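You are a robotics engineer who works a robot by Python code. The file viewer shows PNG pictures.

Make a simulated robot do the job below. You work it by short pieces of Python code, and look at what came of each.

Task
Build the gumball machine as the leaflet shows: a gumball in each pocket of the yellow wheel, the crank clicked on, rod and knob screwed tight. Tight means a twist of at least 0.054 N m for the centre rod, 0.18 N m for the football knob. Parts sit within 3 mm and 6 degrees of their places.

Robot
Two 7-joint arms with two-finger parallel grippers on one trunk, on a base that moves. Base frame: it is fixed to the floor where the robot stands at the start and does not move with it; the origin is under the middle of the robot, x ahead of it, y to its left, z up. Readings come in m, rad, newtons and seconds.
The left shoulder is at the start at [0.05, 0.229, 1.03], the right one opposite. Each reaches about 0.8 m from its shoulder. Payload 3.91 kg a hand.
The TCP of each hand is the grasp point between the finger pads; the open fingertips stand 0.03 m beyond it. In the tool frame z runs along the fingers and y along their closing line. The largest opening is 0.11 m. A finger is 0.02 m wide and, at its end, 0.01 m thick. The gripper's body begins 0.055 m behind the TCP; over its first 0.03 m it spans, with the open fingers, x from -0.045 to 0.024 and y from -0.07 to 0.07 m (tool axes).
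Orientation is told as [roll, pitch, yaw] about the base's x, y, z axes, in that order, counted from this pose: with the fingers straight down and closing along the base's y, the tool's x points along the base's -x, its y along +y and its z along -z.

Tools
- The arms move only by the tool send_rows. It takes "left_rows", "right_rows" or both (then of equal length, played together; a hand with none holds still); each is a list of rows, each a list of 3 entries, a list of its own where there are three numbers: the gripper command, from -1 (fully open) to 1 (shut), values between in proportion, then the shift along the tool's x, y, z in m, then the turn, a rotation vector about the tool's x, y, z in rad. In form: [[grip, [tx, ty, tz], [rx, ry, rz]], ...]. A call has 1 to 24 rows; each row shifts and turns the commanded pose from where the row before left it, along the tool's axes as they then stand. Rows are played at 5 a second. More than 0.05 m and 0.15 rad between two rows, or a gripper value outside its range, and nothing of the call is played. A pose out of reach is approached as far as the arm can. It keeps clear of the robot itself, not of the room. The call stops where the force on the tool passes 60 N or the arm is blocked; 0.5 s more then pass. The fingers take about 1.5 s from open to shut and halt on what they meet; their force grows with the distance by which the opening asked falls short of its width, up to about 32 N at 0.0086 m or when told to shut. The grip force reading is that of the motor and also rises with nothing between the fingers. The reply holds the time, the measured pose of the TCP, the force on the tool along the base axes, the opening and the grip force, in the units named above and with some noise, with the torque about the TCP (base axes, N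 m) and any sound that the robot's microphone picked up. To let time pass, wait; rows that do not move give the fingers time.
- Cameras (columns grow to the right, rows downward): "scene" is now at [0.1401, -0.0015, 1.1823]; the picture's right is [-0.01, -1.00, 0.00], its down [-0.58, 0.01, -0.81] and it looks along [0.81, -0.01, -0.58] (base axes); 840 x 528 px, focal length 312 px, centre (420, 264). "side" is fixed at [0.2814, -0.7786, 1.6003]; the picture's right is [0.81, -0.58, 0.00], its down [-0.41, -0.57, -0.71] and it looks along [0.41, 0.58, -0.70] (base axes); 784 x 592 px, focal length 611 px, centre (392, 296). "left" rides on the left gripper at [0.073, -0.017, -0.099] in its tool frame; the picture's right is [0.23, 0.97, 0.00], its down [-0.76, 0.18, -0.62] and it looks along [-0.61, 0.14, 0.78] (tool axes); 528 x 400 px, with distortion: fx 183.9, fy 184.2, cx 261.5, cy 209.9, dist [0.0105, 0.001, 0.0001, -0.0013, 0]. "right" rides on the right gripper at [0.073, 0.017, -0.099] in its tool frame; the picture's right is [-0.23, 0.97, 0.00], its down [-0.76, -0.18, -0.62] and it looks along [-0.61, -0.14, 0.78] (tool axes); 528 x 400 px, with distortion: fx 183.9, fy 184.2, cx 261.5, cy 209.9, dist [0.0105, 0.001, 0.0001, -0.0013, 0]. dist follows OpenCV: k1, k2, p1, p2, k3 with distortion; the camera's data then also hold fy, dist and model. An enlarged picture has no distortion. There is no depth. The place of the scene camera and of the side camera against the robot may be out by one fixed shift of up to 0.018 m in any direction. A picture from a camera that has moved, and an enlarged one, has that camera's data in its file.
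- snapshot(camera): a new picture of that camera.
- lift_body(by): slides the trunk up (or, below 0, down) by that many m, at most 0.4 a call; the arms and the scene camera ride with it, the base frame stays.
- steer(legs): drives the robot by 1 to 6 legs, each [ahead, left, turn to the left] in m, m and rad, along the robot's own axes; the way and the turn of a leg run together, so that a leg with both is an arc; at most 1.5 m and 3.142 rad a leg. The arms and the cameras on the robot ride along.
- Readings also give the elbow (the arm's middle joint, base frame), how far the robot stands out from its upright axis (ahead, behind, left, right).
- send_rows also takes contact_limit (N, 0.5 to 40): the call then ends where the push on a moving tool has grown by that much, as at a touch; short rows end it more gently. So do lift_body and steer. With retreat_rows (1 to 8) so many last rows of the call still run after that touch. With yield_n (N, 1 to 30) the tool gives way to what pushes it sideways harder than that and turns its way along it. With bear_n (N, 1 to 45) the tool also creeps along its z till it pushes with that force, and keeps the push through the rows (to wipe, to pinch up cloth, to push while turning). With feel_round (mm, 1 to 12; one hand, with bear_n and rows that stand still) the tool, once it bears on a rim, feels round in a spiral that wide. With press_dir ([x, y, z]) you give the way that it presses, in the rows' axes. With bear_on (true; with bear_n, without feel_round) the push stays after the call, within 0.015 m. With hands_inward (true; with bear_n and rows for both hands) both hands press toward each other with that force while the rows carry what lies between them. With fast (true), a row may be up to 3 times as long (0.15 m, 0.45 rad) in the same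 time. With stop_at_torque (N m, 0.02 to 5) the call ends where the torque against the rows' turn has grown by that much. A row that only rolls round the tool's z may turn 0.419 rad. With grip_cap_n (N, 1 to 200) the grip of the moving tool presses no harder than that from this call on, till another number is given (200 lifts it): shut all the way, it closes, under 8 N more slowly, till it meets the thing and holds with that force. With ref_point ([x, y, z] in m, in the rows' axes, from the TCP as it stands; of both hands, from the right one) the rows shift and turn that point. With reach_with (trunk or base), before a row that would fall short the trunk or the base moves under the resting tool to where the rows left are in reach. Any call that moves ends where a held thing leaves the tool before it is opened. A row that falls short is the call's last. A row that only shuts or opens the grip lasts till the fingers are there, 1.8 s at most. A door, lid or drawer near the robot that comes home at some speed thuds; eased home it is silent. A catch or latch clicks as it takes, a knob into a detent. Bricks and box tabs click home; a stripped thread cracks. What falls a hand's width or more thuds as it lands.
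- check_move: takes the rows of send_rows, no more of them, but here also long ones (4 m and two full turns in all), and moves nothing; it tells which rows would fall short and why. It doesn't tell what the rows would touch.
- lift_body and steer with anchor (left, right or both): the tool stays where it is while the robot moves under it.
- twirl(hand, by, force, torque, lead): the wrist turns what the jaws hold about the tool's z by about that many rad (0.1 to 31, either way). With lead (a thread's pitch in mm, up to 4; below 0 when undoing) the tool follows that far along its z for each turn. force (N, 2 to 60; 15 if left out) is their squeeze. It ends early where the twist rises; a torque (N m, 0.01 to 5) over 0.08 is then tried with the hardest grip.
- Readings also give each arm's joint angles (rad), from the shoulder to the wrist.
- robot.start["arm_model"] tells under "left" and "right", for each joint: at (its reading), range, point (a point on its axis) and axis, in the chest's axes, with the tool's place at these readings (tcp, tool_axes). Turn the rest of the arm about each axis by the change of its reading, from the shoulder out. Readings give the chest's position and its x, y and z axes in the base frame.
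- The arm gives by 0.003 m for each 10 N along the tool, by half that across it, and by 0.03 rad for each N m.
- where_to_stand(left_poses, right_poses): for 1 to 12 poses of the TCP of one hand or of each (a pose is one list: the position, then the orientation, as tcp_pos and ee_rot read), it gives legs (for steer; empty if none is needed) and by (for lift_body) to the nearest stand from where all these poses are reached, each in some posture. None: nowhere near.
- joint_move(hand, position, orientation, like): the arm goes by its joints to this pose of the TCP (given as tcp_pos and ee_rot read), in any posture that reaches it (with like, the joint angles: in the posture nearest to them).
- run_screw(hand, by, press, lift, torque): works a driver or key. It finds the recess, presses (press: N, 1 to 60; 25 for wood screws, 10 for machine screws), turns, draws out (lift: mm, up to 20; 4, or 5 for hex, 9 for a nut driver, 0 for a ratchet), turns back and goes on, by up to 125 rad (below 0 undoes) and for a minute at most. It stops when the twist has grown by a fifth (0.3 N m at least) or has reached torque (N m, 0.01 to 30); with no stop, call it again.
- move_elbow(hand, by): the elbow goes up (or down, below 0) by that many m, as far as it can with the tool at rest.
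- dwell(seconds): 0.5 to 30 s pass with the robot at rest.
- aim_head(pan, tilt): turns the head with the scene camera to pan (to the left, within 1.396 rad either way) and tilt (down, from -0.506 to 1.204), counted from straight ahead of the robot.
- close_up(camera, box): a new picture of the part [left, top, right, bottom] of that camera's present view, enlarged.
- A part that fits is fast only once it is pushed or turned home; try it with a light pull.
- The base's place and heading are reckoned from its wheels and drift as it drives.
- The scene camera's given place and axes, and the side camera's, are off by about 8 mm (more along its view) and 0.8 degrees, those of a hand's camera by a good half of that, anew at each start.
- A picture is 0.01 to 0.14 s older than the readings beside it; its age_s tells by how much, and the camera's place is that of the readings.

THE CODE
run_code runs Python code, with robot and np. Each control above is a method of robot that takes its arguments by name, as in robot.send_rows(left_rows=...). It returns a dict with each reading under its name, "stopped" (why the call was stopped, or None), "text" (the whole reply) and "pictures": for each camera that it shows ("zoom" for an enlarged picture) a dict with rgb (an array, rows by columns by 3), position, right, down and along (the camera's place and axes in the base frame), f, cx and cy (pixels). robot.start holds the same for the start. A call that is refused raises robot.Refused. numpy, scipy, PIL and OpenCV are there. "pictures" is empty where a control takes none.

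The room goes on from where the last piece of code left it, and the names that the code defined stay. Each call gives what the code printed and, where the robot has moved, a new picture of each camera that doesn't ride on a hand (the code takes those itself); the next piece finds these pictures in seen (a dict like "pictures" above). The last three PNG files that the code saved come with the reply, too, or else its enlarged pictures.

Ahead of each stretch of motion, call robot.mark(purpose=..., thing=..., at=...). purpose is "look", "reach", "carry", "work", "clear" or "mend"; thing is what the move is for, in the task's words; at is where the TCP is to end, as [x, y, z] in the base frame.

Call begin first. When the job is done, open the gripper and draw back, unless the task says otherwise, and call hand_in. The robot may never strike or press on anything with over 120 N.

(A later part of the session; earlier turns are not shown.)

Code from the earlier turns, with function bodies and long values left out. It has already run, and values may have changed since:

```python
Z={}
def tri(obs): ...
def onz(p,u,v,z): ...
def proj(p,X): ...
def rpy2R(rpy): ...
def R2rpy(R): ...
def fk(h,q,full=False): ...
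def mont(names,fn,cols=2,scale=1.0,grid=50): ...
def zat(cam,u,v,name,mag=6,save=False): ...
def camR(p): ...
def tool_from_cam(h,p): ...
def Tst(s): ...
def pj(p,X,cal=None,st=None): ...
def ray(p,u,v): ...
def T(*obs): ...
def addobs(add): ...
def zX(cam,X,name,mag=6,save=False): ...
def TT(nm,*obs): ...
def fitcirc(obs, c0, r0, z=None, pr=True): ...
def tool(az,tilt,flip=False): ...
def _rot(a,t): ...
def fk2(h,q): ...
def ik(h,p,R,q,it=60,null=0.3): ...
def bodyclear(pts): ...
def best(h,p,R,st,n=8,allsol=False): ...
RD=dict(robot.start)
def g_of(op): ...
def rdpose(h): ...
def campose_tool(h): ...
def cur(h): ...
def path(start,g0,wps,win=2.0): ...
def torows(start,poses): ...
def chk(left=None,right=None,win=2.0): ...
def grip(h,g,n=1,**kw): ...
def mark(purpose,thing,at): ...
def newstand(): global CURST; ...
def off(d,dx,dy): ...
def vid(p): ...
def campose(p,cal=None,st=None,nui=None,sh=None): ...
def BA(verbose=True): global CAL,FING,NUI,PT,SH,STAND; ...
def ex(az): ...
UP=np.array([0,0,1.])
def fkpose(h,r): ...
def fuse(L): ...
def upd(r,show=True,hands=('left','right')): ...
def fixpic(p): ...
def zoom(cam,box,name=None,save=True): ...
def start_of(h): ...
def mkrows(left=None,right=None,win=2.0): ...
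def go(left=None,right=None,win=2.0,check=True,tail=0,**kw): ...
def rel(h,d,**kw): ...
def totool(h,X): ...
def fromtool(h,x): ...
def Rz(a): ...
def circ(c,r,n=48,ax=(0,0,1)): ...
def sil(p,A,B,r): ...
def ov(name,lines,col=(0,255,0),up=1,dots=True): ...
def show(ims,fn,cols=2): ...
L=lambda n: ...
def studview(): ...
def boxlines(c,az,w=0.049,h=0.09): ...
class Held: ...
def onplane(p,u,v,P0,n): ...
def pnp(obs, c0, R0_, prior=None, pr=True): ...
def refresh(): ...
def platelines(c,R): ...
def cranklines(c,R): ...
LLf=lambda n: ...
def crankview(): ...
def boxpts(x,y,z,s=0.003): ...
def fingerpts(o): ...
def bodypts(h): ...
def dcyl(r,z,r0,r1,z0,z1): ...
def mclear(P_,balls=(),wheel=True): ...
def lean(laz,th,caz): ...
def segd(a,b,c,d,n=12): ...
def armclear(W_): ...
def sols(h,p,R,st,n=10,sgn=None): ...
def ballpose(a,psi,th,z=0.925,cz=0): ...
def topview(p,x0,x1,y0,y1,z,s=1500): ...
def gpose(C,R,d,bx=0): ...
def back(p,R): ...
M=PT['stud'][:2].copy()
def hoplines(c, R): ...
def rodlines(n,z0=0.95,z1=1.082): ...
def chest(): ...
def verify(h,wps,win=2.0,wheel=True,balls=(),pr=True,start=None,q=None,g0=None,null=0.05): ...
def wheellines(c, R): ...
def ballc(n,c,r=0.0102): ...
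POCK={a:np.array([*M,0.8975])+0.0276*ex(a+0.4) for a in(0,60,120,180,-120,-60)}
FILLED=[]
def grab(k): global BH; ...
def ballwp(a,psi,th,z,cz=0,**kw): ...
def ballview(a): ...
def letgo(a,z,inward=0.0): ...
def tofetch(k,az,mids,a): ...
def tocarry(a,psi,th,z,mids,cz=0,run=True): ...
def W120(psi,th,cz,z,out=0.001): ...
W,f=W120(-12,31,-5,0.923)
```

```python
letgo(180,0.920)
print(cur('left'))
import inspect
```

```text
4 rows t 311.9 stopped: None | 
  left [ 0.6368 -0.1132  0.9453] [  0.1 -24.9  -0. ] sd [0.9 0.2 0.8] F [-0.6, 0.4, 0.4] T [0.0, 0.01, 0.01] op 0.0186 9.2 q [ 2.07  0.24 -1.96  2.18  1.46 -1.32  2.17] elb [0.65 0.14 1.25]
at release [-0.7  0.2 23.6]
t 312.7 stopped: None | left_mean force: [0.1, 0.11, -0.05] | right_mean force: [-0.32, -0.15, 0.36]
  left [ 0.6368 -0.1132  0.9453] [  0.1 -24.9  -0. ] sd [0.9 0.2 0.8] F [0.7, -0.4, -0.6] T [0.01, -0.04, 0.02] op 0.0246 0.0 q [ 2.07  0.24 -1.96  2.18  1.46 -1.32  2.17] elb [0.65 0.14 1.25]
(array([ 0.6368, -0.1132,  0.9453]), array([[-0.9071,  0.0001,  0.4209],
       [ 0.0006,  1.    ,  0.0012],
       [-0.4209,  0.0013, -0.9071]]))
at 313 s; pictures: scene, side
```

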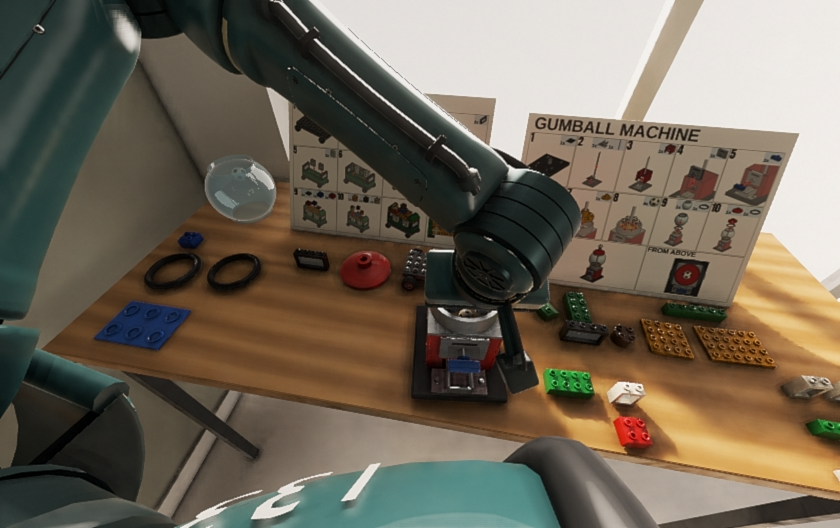

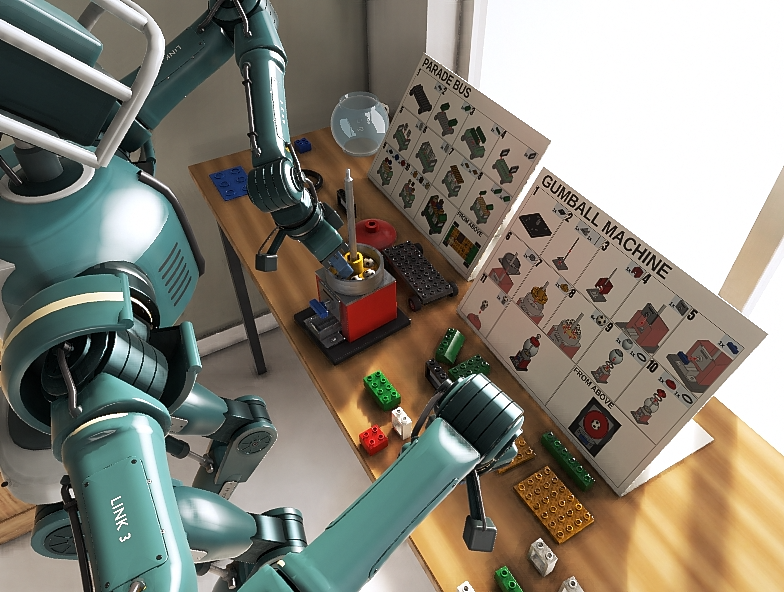

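```python
zX('left',np.array([*M,0.90])+[-0.02,0,0],'l25',2.5)
zX('side',np.array([*M,0.90]),'s23',8)
zX('scene',np.array([0.805,0.38,0.79]),'c37',5)
zX('scene',np.array([1.03,0.39,0.84]),'c38',6)
mont(['l25','s23','c37','c38'],'a.png',2)
zoom('scene',[640,180,780,268],'lf9');zoom('scene',[560,230,720,330],'lf11')
mont(['lf9','lf11'],'b.png',1)
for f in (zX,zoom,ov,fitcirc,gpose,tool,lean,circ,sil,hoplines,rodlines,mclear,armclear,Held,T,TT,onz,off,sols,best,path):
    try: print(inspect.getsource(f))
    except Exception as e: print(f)
```

```text
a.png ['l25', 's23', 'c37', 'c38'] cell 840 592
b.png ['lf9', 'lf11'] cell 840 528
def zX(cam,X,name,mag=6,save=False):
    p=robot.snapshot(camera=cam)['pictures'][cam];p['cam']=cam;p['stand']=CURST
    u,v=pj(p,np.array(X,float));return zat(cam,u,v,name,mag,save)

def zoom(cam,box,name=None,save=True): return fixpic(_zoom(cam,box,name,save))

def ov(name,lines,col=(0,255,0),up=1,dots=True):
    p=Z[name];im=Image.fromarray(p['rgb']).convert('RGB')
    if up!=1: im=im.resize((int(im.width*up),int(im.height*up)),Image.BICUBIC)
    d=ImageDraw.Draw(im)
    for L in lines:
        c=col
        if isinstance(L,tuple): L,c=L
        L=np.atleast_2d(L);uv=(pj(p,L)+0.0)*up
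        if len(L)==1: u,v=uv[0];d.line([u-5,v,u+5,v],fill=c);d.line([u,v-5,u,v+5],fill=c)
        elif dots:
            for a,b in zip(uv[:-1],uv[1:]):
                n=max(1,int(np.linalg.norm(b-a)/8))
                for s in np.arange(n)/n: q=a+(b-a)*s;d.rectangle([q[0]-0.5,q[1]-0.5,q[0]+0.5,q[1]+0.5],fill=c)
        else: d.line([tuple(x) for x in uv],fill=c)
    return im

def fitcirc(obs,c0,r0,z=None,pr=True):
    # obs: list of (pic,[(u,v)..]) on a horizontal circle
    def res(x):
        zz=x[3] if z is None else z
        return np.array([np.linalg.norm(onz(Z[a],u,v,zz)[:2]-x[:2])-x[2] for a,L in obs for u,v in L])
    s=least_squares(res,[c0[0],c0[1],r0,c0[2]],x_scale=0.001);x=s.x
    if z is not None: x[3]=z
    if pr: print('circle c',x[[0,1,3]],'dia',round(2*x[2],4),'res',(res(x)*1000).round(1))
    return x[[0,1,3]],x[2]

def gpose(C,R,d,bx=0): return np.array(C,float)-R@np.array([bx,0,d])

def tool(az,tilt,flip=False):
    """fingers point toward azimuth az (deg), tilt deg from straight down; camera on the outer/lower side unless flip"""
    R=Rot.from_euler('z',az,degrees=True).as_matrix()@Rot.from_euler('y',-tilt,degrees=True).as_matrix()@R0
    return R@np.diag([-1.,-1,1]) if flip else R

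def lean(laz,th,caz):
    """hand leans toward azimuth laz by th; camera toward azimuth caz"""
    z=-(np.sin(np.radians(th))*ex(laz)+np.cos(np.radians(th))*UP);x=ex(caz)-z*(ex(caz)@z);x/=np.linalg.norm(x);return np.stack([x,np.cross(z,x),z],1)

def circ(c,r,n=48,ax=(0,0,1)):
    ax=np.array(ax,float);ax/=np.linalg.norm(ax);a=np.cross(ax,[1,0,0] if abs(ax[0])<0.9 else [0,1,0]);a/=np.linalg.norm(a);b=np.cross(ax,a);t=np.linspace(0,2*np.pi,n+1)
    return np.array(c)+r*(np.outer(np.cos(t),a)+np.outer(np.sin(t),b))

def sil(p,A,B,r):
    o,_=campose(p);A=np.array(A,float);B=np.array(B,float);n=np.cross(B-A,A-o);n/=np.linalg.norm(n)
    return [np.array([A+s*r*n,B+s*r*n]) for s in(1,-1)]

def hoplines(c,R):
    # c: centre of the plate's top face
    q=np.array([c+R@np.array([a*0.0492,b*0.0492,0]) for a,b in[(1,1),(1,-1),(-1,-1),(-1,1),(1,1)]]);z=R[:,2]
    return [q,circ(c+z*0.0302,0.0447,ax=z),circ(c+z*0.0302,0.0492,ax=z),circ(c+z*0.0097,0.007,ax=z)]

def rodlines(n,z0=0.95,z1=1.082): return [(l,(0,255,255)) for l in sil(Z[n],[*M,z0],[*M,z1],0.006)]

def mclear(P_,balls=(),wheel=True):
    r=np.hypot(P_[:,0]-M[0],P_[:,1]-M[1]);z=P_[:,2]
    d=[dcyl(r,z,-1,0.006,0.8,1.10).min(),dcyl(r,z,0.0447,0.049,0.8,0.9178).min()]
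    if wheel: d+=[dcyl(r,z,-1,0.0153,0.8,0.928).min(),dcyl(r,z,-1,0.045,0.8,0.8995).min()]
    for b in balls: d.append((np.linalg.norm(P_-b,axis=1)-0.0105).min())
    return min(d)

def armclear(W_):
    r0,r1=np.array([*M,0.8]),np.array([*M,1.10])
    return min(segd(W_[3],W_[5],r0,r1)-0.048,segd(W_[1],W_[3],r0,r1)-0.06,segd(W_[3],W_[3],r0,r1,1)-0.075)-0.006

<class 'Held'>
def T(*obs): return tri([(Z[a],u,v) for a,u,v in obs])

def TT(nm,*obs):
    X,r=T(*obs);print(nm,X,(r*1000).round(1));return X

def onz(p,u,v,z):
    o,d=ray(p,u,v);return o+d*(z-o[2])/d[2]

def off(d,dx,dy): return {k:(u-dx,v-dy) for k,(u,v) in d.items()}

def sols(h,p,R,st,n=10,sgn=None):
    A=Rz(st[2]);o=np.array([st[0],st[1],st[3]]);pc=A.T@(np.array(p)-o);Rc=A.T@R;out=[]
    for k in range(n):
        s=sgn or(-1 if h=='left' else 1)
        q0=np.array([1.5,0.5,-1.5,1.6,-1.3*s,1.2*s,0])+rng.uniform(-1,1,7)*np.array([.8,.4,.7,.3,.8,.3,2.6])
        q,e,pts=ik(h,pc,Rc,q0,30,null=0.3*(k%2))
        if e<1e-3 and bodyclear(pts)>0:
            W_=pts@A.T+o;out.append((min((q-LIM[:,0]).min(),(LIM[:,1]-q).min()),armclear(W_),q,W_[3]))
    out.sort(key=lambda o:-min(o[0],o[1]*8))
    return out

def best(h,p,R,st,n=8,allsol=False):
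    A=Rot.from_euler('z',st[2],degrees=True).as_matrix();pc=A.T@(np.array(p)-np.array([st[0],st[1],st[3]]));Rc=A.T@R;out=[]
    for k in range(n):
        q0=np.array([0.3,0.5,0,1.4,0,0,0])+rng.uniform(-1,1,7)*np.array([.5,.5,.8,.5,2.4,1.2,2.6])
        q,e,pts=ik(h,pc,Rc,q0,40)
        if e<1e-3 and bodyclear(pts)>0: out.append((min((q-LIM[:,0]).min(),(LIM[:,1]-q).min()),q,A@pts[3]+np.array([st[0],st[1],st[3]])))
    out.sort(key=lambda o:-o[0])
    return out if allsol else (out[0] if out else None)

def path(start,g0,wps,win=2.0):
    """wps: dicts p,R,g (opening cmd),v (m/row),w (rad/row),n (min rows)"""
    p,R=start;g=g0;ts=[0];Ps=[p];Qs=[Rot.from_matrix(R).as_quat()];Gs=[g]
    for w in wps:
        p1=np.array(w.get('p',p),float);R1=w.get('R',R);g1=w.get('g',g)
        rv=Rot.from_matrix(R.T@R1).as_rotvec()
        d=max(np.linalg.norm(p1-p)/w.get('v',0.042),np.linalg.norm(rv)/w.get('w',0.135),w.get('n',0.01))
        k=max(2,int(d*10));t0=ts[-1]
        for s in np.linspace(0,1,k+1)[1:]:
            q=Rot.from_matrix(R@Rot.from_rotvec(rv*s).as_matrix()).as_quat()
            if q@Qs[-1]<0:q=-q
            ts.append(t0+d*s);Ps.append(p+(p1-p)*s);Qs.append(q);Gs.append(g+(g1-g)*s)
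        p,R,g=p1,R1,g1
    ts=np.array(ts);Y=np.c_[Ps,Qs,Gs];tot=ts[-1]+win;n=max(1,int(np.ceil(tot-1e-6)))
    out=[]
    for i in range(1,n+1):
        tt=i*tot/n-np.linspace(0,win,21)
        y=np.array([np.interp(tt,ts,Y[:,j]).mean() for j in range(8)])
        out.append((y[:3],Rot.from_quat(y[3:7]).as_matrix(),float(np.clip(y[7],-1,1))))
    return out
at 313 s; pictures: lf9.png, lf11.png, b.png
```

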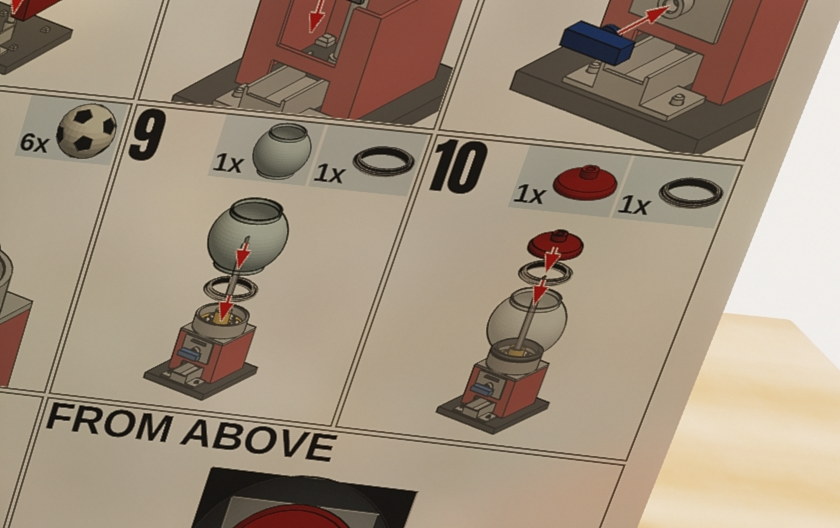

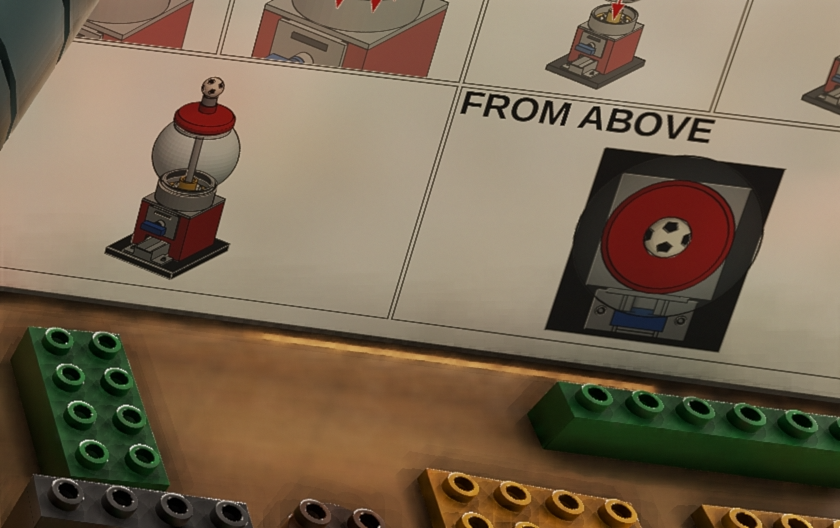

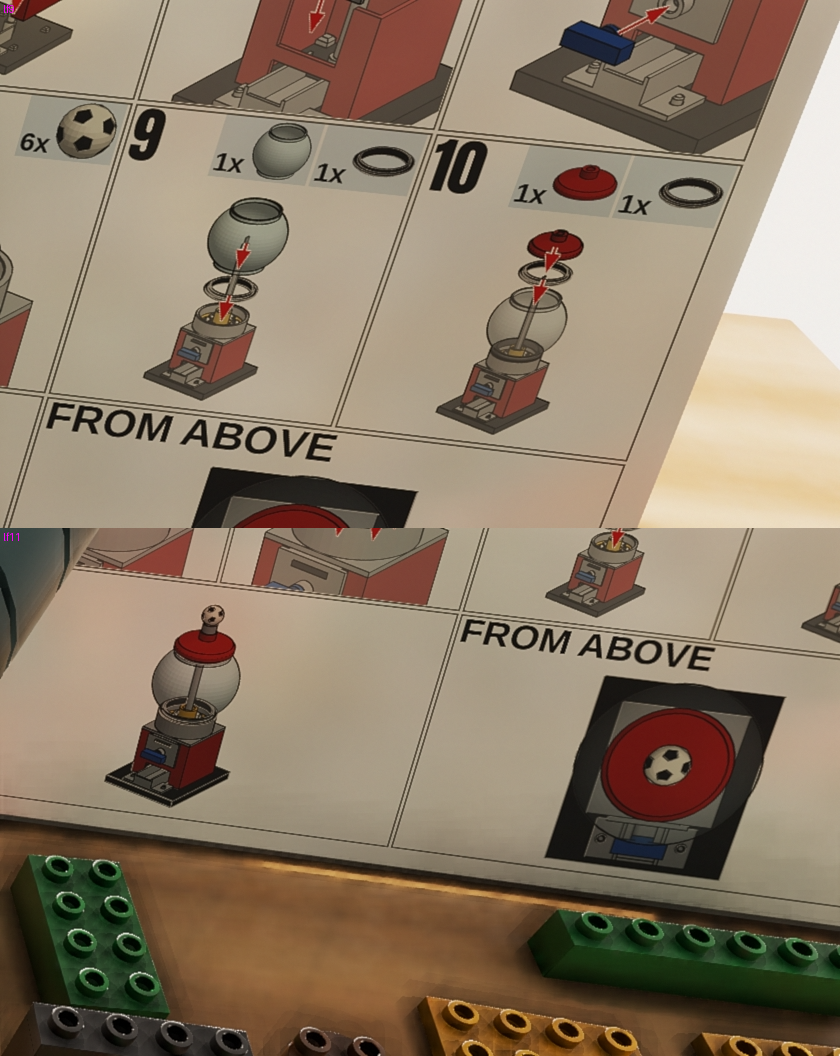

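```python
mont(['l25','s23','c37','c38'],'a.png',2)
```

```text
a.png ['l25', 's23', 'c37', 'c38'] cell 840 592
at 313 s; pictures: a.png
```

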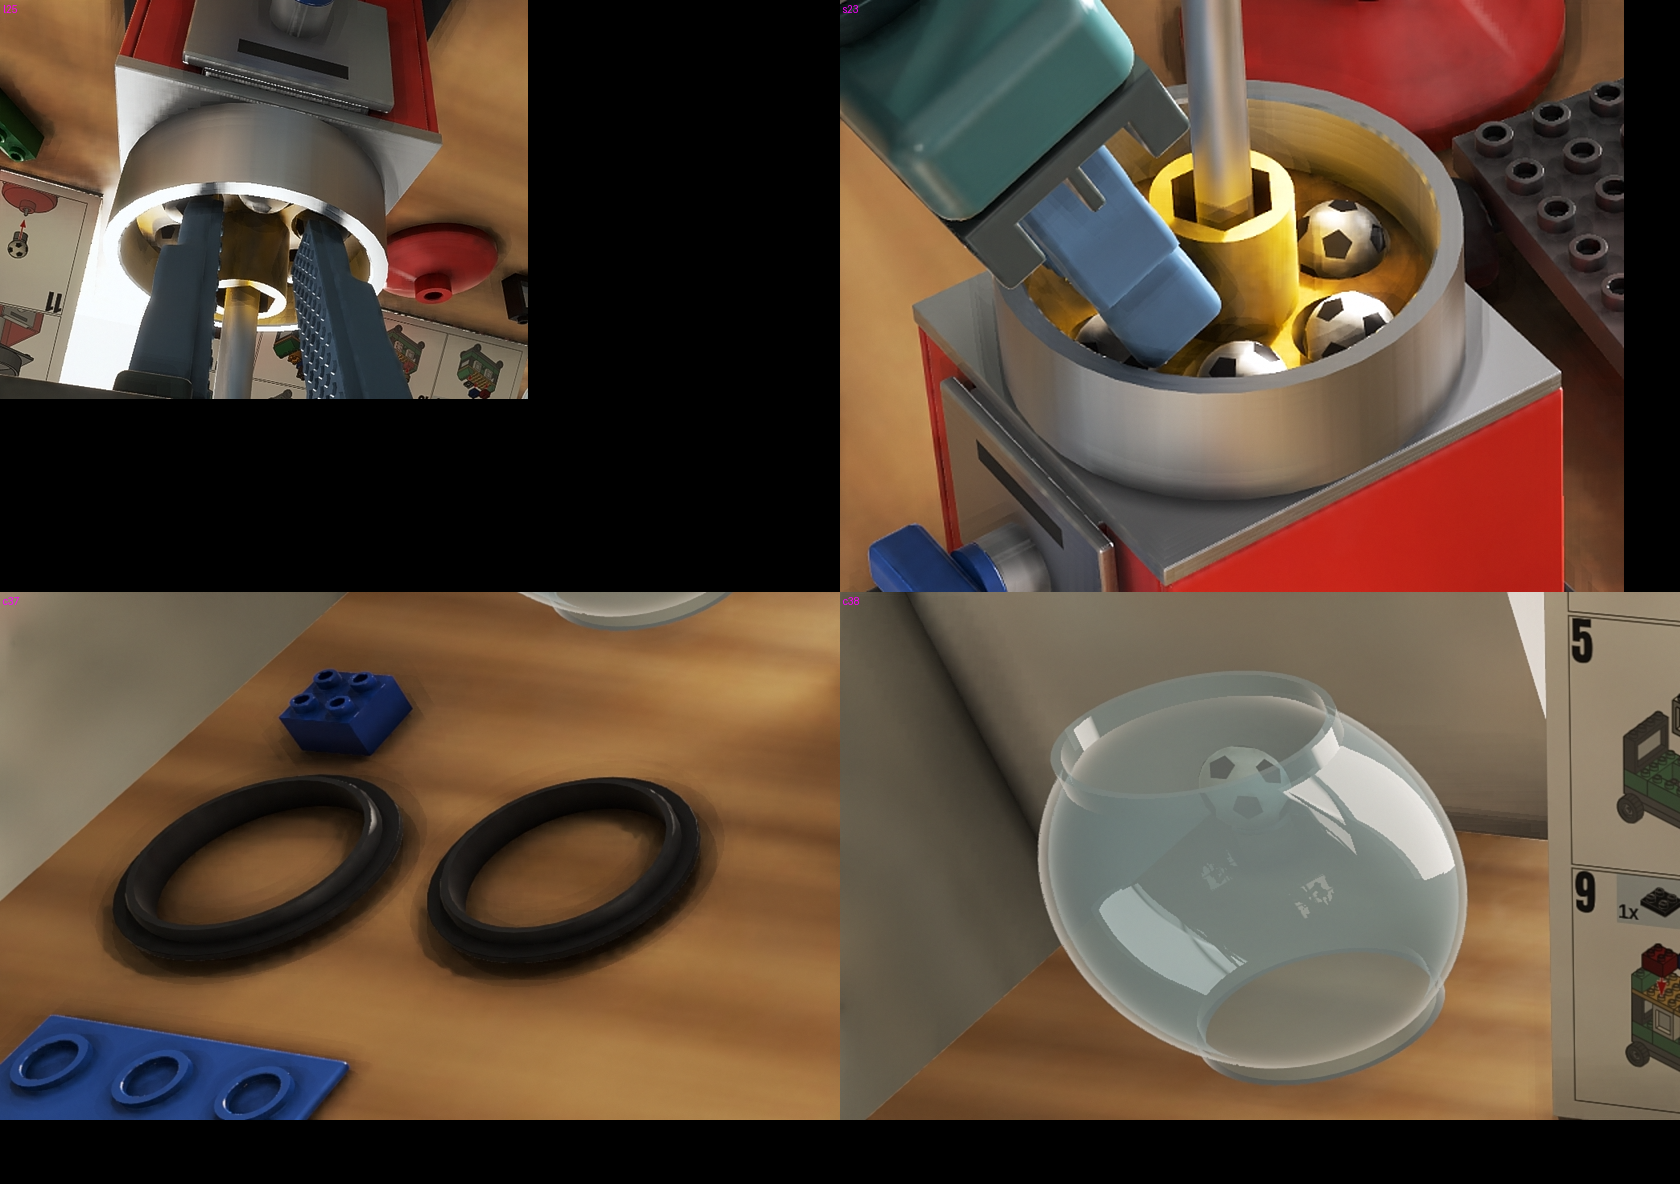

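```python
RG=[np.array([0.807,0.320]),np.array([0.802,0.442])]
def ringlines(c,R=np.eye(3),rf=0.0495,rs=0.044,ri=0.039,hf=0.002,hs=0.007):
    c=np.array(c,float);z=R[:,2]
    return [(circ(c+z*hf,rf,ax=z),(0,255,0)),(circ(c-z*hf,rf,ax=z),(255,255,0)),(circ(c+z*hs,rs,ax=z),(0,255,255)),(circ(c+z*hs,ri,ax=z),(255,0,255)),(circ(c-z*hs,ri,ax=z),(255,0,0))]
zX('scene',[*RG[0],0.787],'c39',10);zX('scene',[*RG[1],0.787],'c40',10);zX('side',[*RG[0],0.787],'s24',10)
def gam(n,g=0.5):
    p=dict(Z[n]);p['rgb']=(255*(np.asarray(Z[n]['rgb'])/255.)**g).astype(np.uint8);Z[n+'g']=p;return n+'g'
show([ov(gam('c39'),ringlines([*RG[0],0.787])),ov(gam('c40'),ringlines([*RG[1],0.787])),ov(gam('c39'),[]),ov(gam('s24'),ringlines([*RG[0],0.787]))],'a.png',cols=2)
```

```text
a.png cell 840 592
at 313 s; pictures: a.png
```

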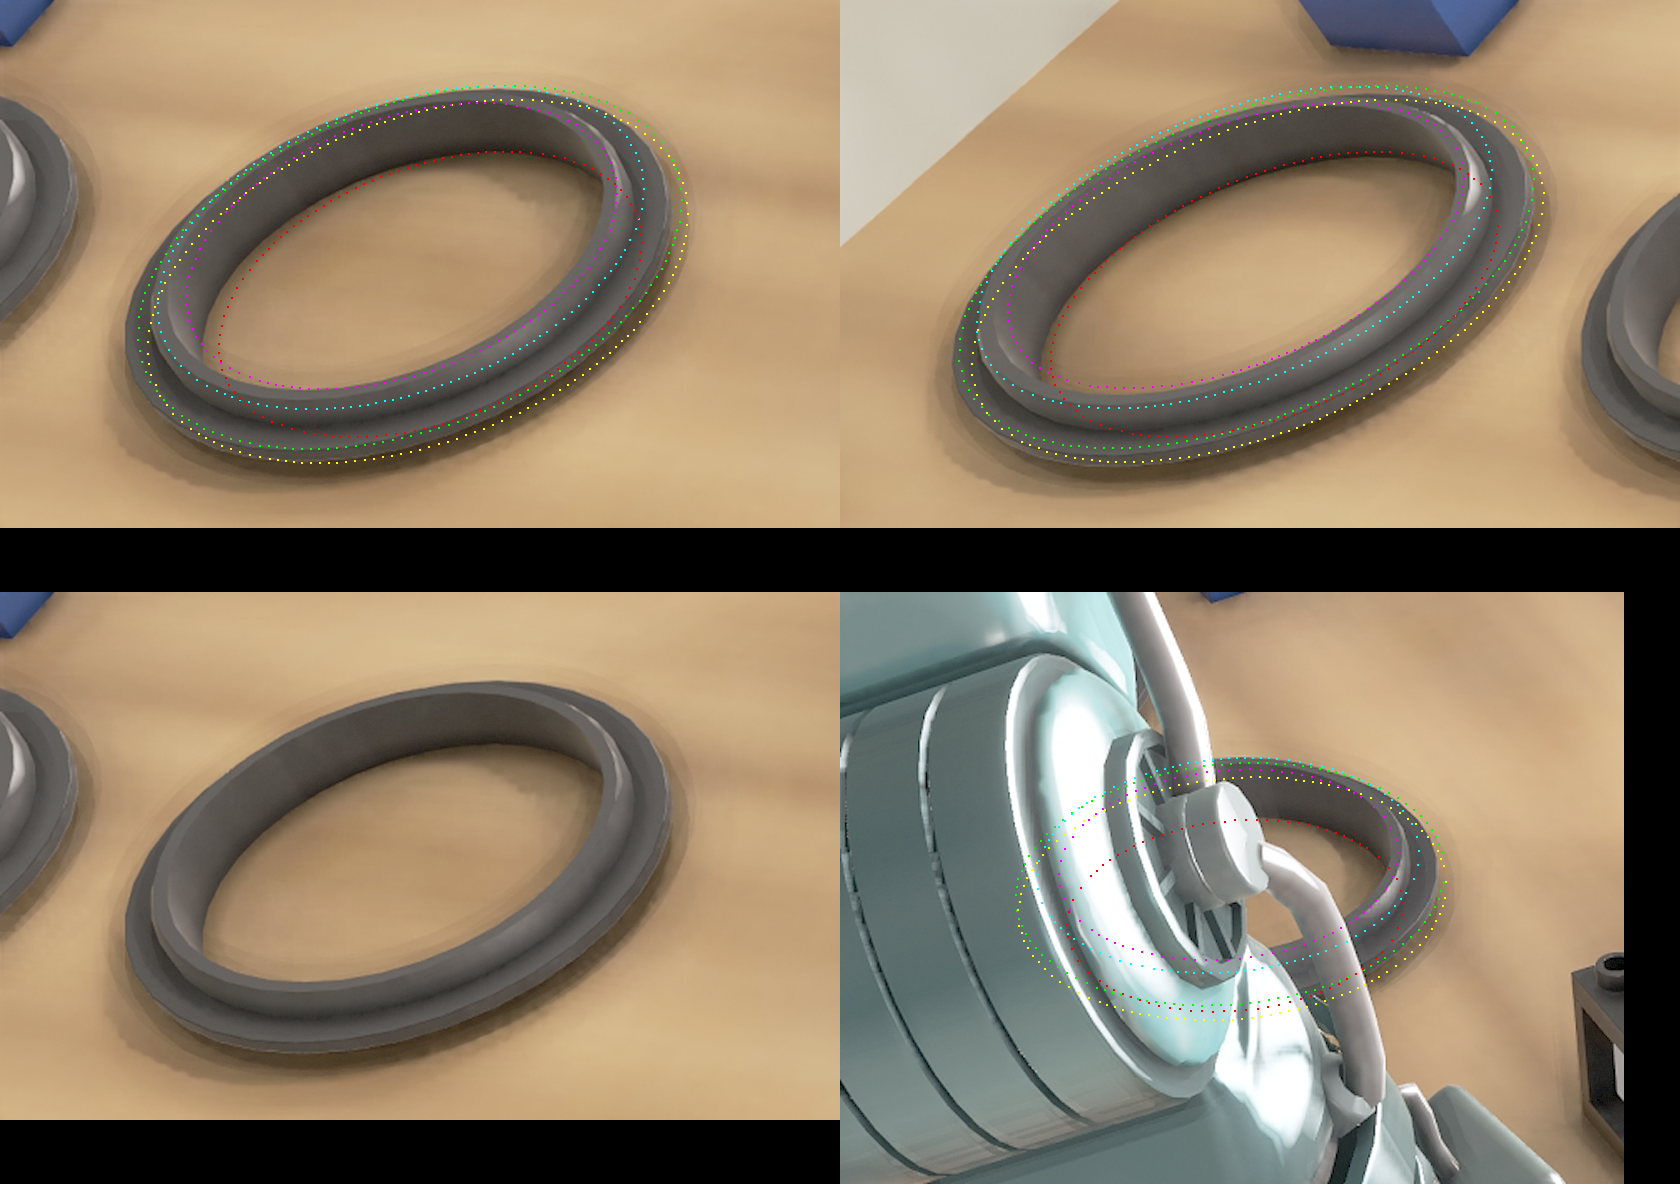

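```python
cb,rb=fitcirc([('c39',[(203,340),(222,282),(262,238),(330,190),(400,163),(490,151),(550,158),(590,171)])],[*RG[0],0.78],0.04,z=0.780)
for z in(0.792,0.793,0.794,0.795):
    fitcirc([('c39',[(300,391),(400,378),(500,334),(580,258),(603,190),(560,122),(480,102),(220,373),(168,310)])],[*RG[0],0.793],0.04,z=z)
for dz in (0,):
  c=np.array([*cb[:2],0.7865])
  L=ringlines(c,rf=0.049,rs=0.044,ri=0.040,hf=0.0015,hs=0.0065)
  show([ov('c39g',L,up=1.8)],'a.png')
```

```text
circle c [0.8072 0.3234 0.78  ] dia 0.0784 res [-0.2  0.2 -0.1  0.4  0.1 -0.5 -0.4  0.5]
circle c [0.8085 0.3247 0.792 ] dia 0.0791 res [-0.1  0.2  0.3 -0.3 -0.2  0.1  0.1 -0.3  0.1]
circle c [0.8076 0.3238 0.793 ] dia 0.079 res [-0.1  0.2  0.3 -0.3 -0.2  0.1  0.1 -0.3  0.1]
circle c [0.8067 0.323  0.794 ] dia 0.0788 res [-0.1  0.2  0.3 -0.3 -0.2  0.1  0.1 -0.3  0.1]
circle c [0.8058 0.3221 0.795 ] dia 0.0786 res [-0.1  0.2  0.3 -0.3 -0.2  0.1  0.1 -0.3  0.1]
a.png cell 1512 950
at 313 s; pictures: none, as the robot has not moved
```

```python
RG[0]=np.array([0.8072,0.3234])
RP=dict(rf=0.049,rs=0.0435,ri=0.0393,hf=0.0015,hs=0.0067)
show([ov('c39g',ringlines([*RG[0],0.7867],**RP),up=1.6)],'r.png')
ST3=(0.273,-0.060,np.degrees(-0.25),1.11)
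ZF=0.7867
for az0,az1,tl in [(-30,-30,38),(-15,-15,38),(0,-20,38),(-30,0,38),(-45,-45,38),(-15,-45,38)]:
    R0_=tool(az0,tl);R1_=tool(az1,tl)
    C=np.array([*RG[0],ZF]);d=0.0265;bx=0.005
    p=gpose(C,R0_,d,bx)
    s=cur('left')
    wps=[dict(p=s[0]+[-0.003,0,0.03],R=s[1],v=0.02),dict(p=[0.625,-0.03,1.0],R=tool(0,20)),dict(p=[0.70,0.17,0.95],R=tool(az0/2,20)),dict(p=p+[0,0,0.05],R=R0_,g=-1),dict(p=p,R=R0_,v=0.02),
         dict(p=p+[0,0,0.08],R=R0_,g=0),dict(p=[0.76,0.08,1.15],R=tool((az0+az1)/2,tl)),dict(p=gpose([*M,1.135],R1_,d,bx),R=R1_),dict(p=gpose([*M,0.919],R1_,d,bx),R=R1_)]
    print(az0,az1,end=' ');o,q,_=verify('left',wps)
```

```text
r.png cell 1344 844
-30 -30 left 39 rows: ikerr 0.0 margin 0.02(row 6) arm 61(row 0) body 15(row 36) fing 4.4(row 0) bodyz 0.842 elbow ymax 0.46 zmin 1.08 q [ 1.82  0.52 -1.87  2.36  0.92 -1.33  1.71]
-15 -15 left 39 rows: ikerr 0.0 margin 0.03(row 6) arm 61(row 0) body 15(row 36) fing 4.4(row 0) bodyz 0.842 elbow ymax 0.46 zmin 1.08 q [ 1.88  0.37 -1.9   2.3   1.01 -1.47  2.01]
0 -20 left 39 rows: ikerr 0.0 margin 0.03(row 6) arm 61(row 0) body 15(row 36) fing 4.4(row 0) bodyz 0.842 elbow ymax 0.46 zmin 1.08 q [ 1.85  0.42 -1.88  2.33  0.97 -1.44  1.91]
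-30 0 left 40 rows: ikerr 0.0 margin 0.02(row 6) arm 61(row 0) body 15(row 37) fing 4.4(row 0) bodyz 0.843 elbow ymax 0.46 zmin 1.08 q [ 1.94  0.23 -1.93  2.21  1.16 -1.55  2.26]
-45 -45 left 39 rows: ikerr 0.0 margin 0.02(row 6) arm 61(row 0) body 15(row 36) fing 4.4(row 0) bodyz 0.842 elbow ymax 0.46 zmin 1.08 q [ 1.78  0.67 -1.85  2.38  0.91 -1.14  1.37]
-15 -45 left 39 rows: ikerr 0.0 margin 0.03(row 6) arm 61(row 0) body 15(row 36) fing 4.4(row 0) bodyz 0.842 elbow ymax 0.46 zmin 1.08 q [ 1.73  0.68 -1.8   2.38  0.91 -1.17  1.35]
at 313 s; pictures: none, as the robot has not moved
```

```python
show([ov('c39g',ringlines([*RG[0],0.7867],**RP),up=1.5)],'r.png',cols=1)
az0=-20;tl=38
R0_=tool(az0,tl);C=np.array([*RG[0],ZF]);d=0.0265;bx=0.005;p=gpose(C,R0_,d,bx);print(p)
s=cur('left')
for via in ([dict(p=[0.645,-0.04,0.98],R=tool(0,12)),dict(p=[0.73,0.10,0.95],R=tool(-10,18))],[dict(p=[0.65,-0.05,0.975],R=tool(0,16)),dict(p=[0.75,0.08,0.95],R=tool(-10,22))]):
    wps=[dict(p=s[0]+[-0.004,0,0.03],R=s[1],v=0.02)]+via+[dict(p=p+[-0.01,0,0.07],R=R0_,g=-1)]
    o,q,_=verify('left',wps);print(o[:,1].round(2),o[:,4].round(0))
```

```text
r.png cell 1260 792
[0.7956 0.3276 0.8107]
left 16 rows: ikerr 0.0 margin 0.21(row 6) arm 61(row 0) body 14(row 2) fing 4.5(row 0) bodyz 0.898 elbow ymax 0.46 zmin 1.08 q [ 1.87  1.85 -2.06  1.95  1.39 -0.75  0.04]
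[0.33 0.33 0.3  0.27 0.24 0.22 0.21 0.22 0.23 0.23 0.25 0.29 0.36 0.45 0.5  0.5 ] [  4.  12.  11.  25.  33.  55.  86. 119. 152. 182. 213. 244. 275. 306. 327. 335.]
left 16 rows: ikerr 0.0 margin 0.23(row 5) arm 59(row 3) body 13(row 2) fing 4.5(row 0) bodyz 0.898 elbow ymax 0.46 zmin 1.08 q [ 1.88  1.85 -2.07  1.95  1.39 -0.75  0.04]
[0.33 0.32 0.3  0.27 0.24 0.23 0.24 0.26 0.26 0.26 0.27 0.31 0.37 0.46 0.49 0.5 ] [  4.  12.   9.  21.  26.  50.  84. 116. 148. 179. 210. 242. 274. 305. 327. 335.]
at 313 s; pictures: r.png
```

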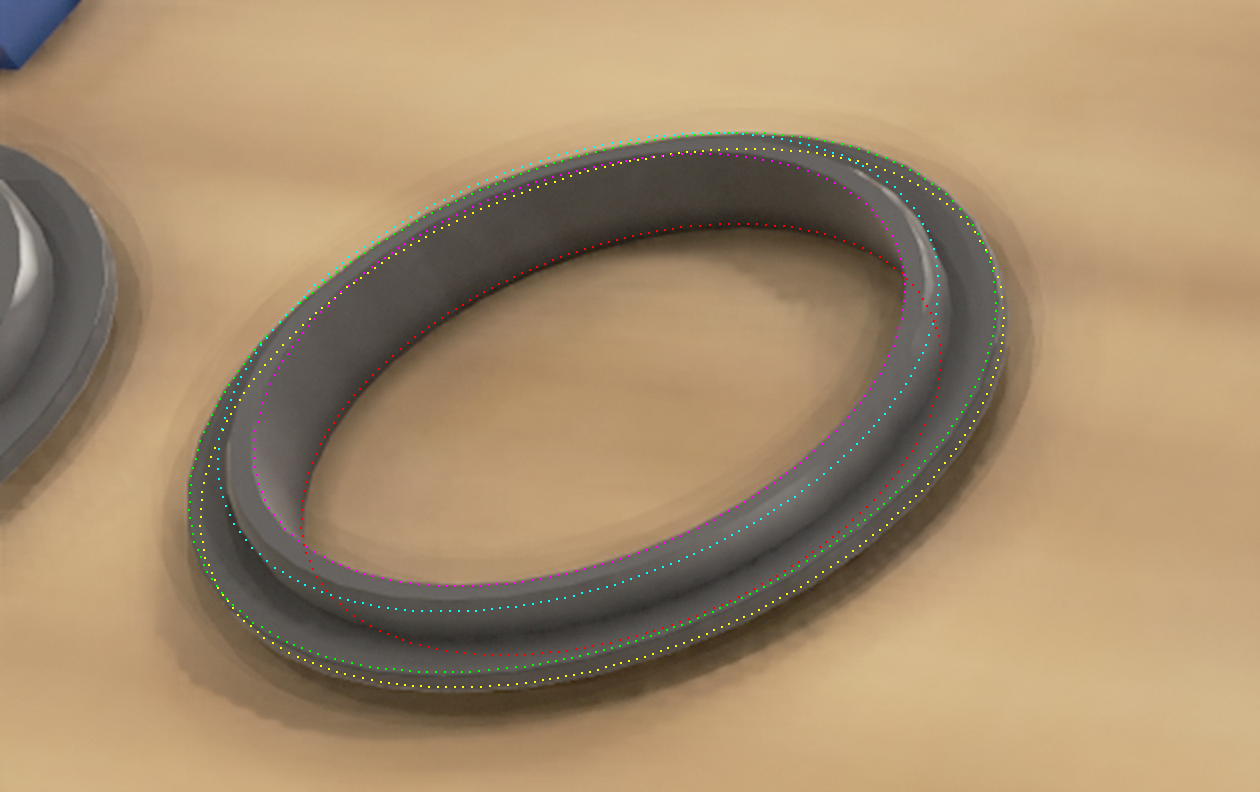

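```python
mark('reach','black ring',p)
s=cur('left')
wps=[dict(p=s[0]+[-0.004,0,0.03],R=s[1],v=0.02),dict(p=[0.645,-0.04,0.98],R=tool(0,12)),dict(p=[0.73,0.10,0.95],R=tool(-10,18)),dict(p=p+[-0.003,0,0.04],R=R0_,g=-1)]
r=go(left=wps,grip_cap_n=8)
zX('left',C,'l26',1.6);zX('side',C,'s25',8);zX('side',[*M,0.90],'s26',11);zX('scene',[*M,0.90],'c41',7)
def fl(h,op=None):
    p_,R_=cur(h);o=(RD[h+'_opening'] if op is None else op);out=[]
    for s_ in(1,-1): out.append((np.array([p_+R_@np.array([a,s_*o/2,b]) for a,b in[(-.01,0),(-.01,.03),(.01,.03),(.01,0)]]),(255,128,0)))
    return out
print([k for k in RD if 'left' in k])
```

```text
16 rows t 316.5 stopped: None | 
  left [0.7915 0.3274 0.8514] [  0.4 -38.1 -20.1] sd [0.3 0.7 1.1] F [0.1, 0.7, -0.1] T [0.02, -0.01, 0.02] op 0.1102 0.0 q [ 1.87  1.81 -2.17  1.91  1.35 -0.64  0.07] elb [0.4  0.46 1.08]
['left_tcp_pos', 'left_ee_rot', 'left_wrist_force', 'left_wrist_torque', 'left_opening', 'left_grip_force', 'left_joint angles', 'left_elbow', 'trunk travel left (down, up)', "left joints allow a turn about the tool's z of", 'left_mean force', 'stopped in row 6 (left hand)', 'stopped in row 9 (left hand)', 'stopped in row 7 (left hand)', 'stopped in row 15 (left hand)', 'stopped in row 5 (left hand)', 'stopped in row 8 (left hand)']
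at 316 s; pictures: scene, side, 812_zoom.png, 814_zoom.png, 816_zoom.png
```

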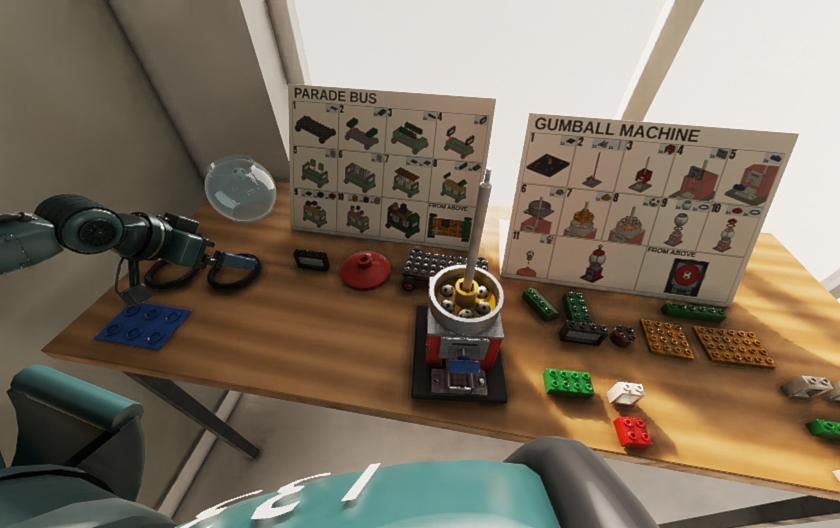

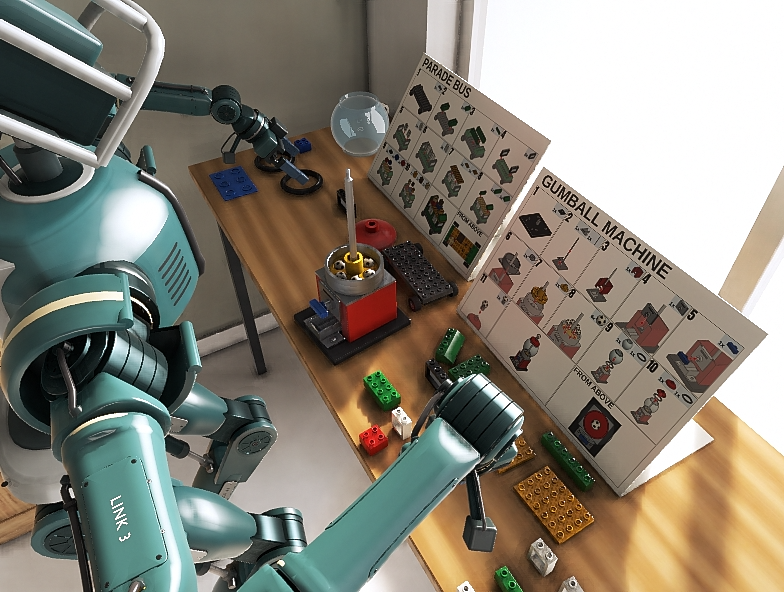

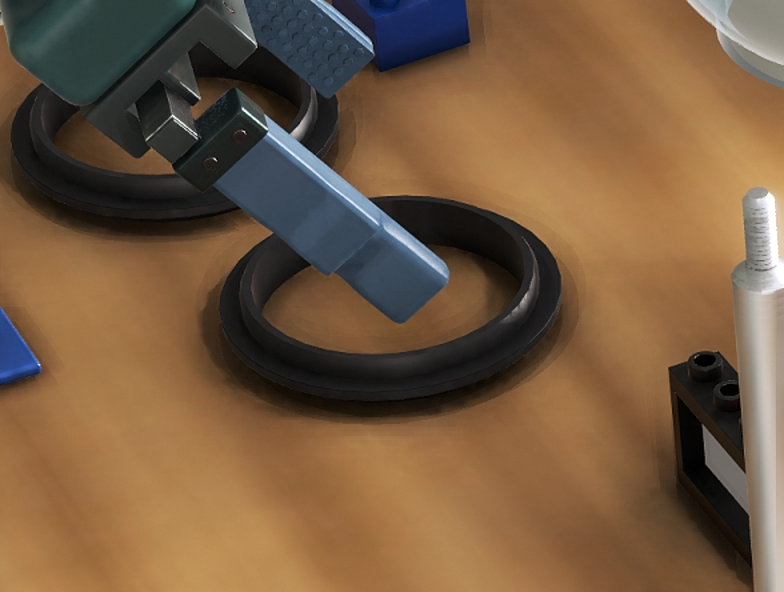

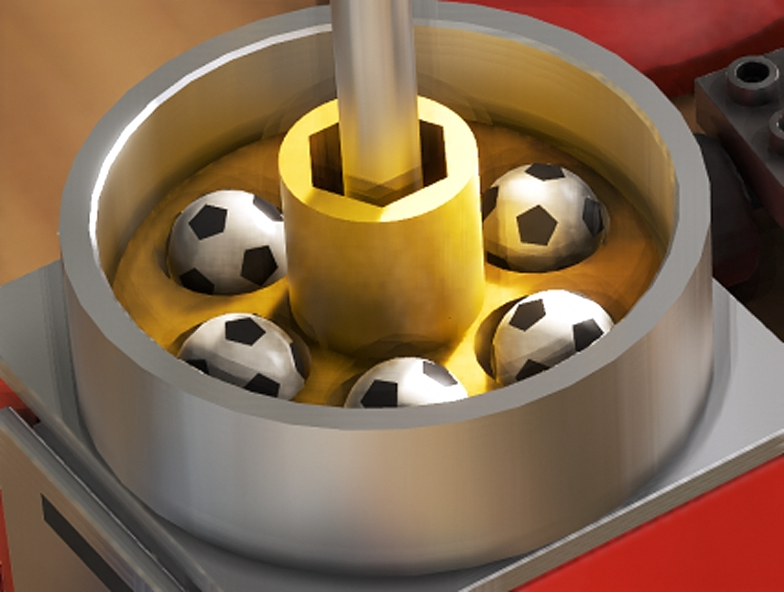

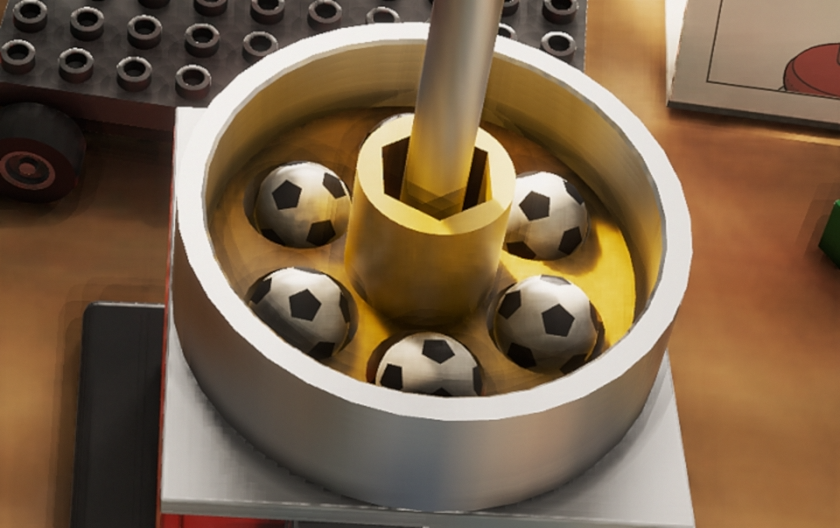

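```python
L=ringlines(C,**RP)+fl('left')
show([ov(gam('l26'),L,up=1.7),ov(gam('s25'),L,up=1.15)],'a.png',cols=2)
```

```text
a.png cell 901 680
at 316 s; pictures: a.png
```

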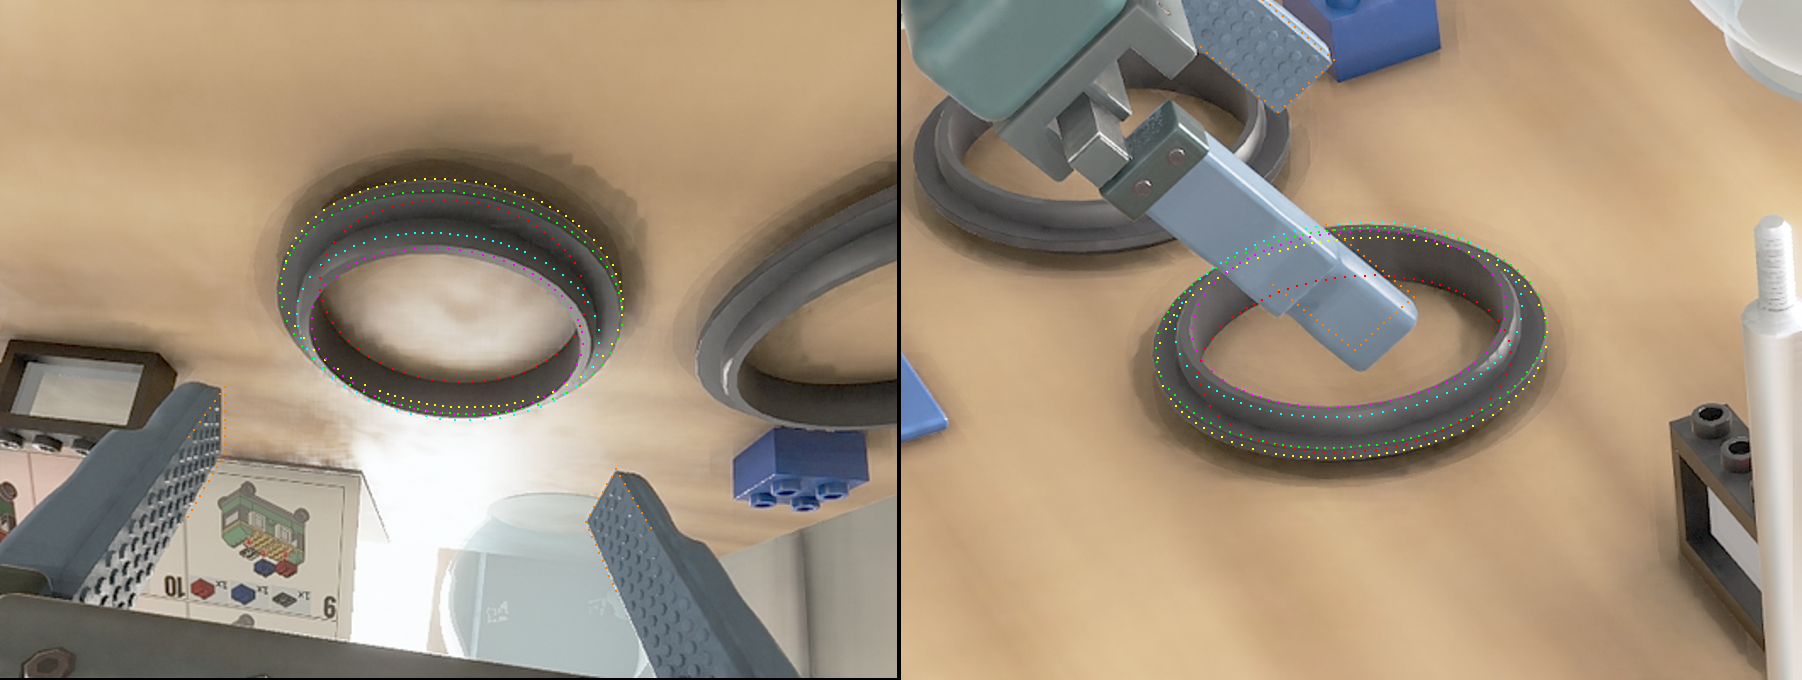

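```python
dp=p+[0,0,0.0004]-cur('left')[0];print(dp)
r=go(left=[rel('left',dp*[1,1,0.6],v=0.012),rel('left',dp,v=0.005)],win=1,contact_limit=4)
p_,R_=cur('left');print('low corners',[(p_+R_@np.array([0.01,s_*0.055,0.03])).round(4) for s_ in(1,-1)],'ring in tool',(R_.T@(C-p_)*1000).round(1))
zX('left',C,'l27',1.3);zX('side',C,'s27',10)
L=ringlines(C,**RP)[:2]+fl('left')
show([ov(gam('l27'),L,up=1.7),ov(gam('s27'),L,up=1.15)],'a.png',cols=2)
```

```text
[ 0.0041  0.0002 -0.0403]
7 rows t 318.6 stopped: None | 
  left [0.7969 0.3286 0.8103] [  0.4 -38.1 -20.1] sd [0.2 1.4 0.2] F [0.1, 1.0, -0.6] T [0.02, -0.02, 0.01] op 0.1102 0.0 q [ 1.71  1.71 -2.2   1.83  1.31 -0.44  0.14] elb [0.43 0.46 1.1 ]
low corners [array([0.8256, 0.3768, 0.7808]), array([0.7882, 0.2734, 0.7802])] ring in tool [ 5.5 -1.5 25.6]
a.png cell 901 680
at 319 s; pictures: scene, side, a.png
```

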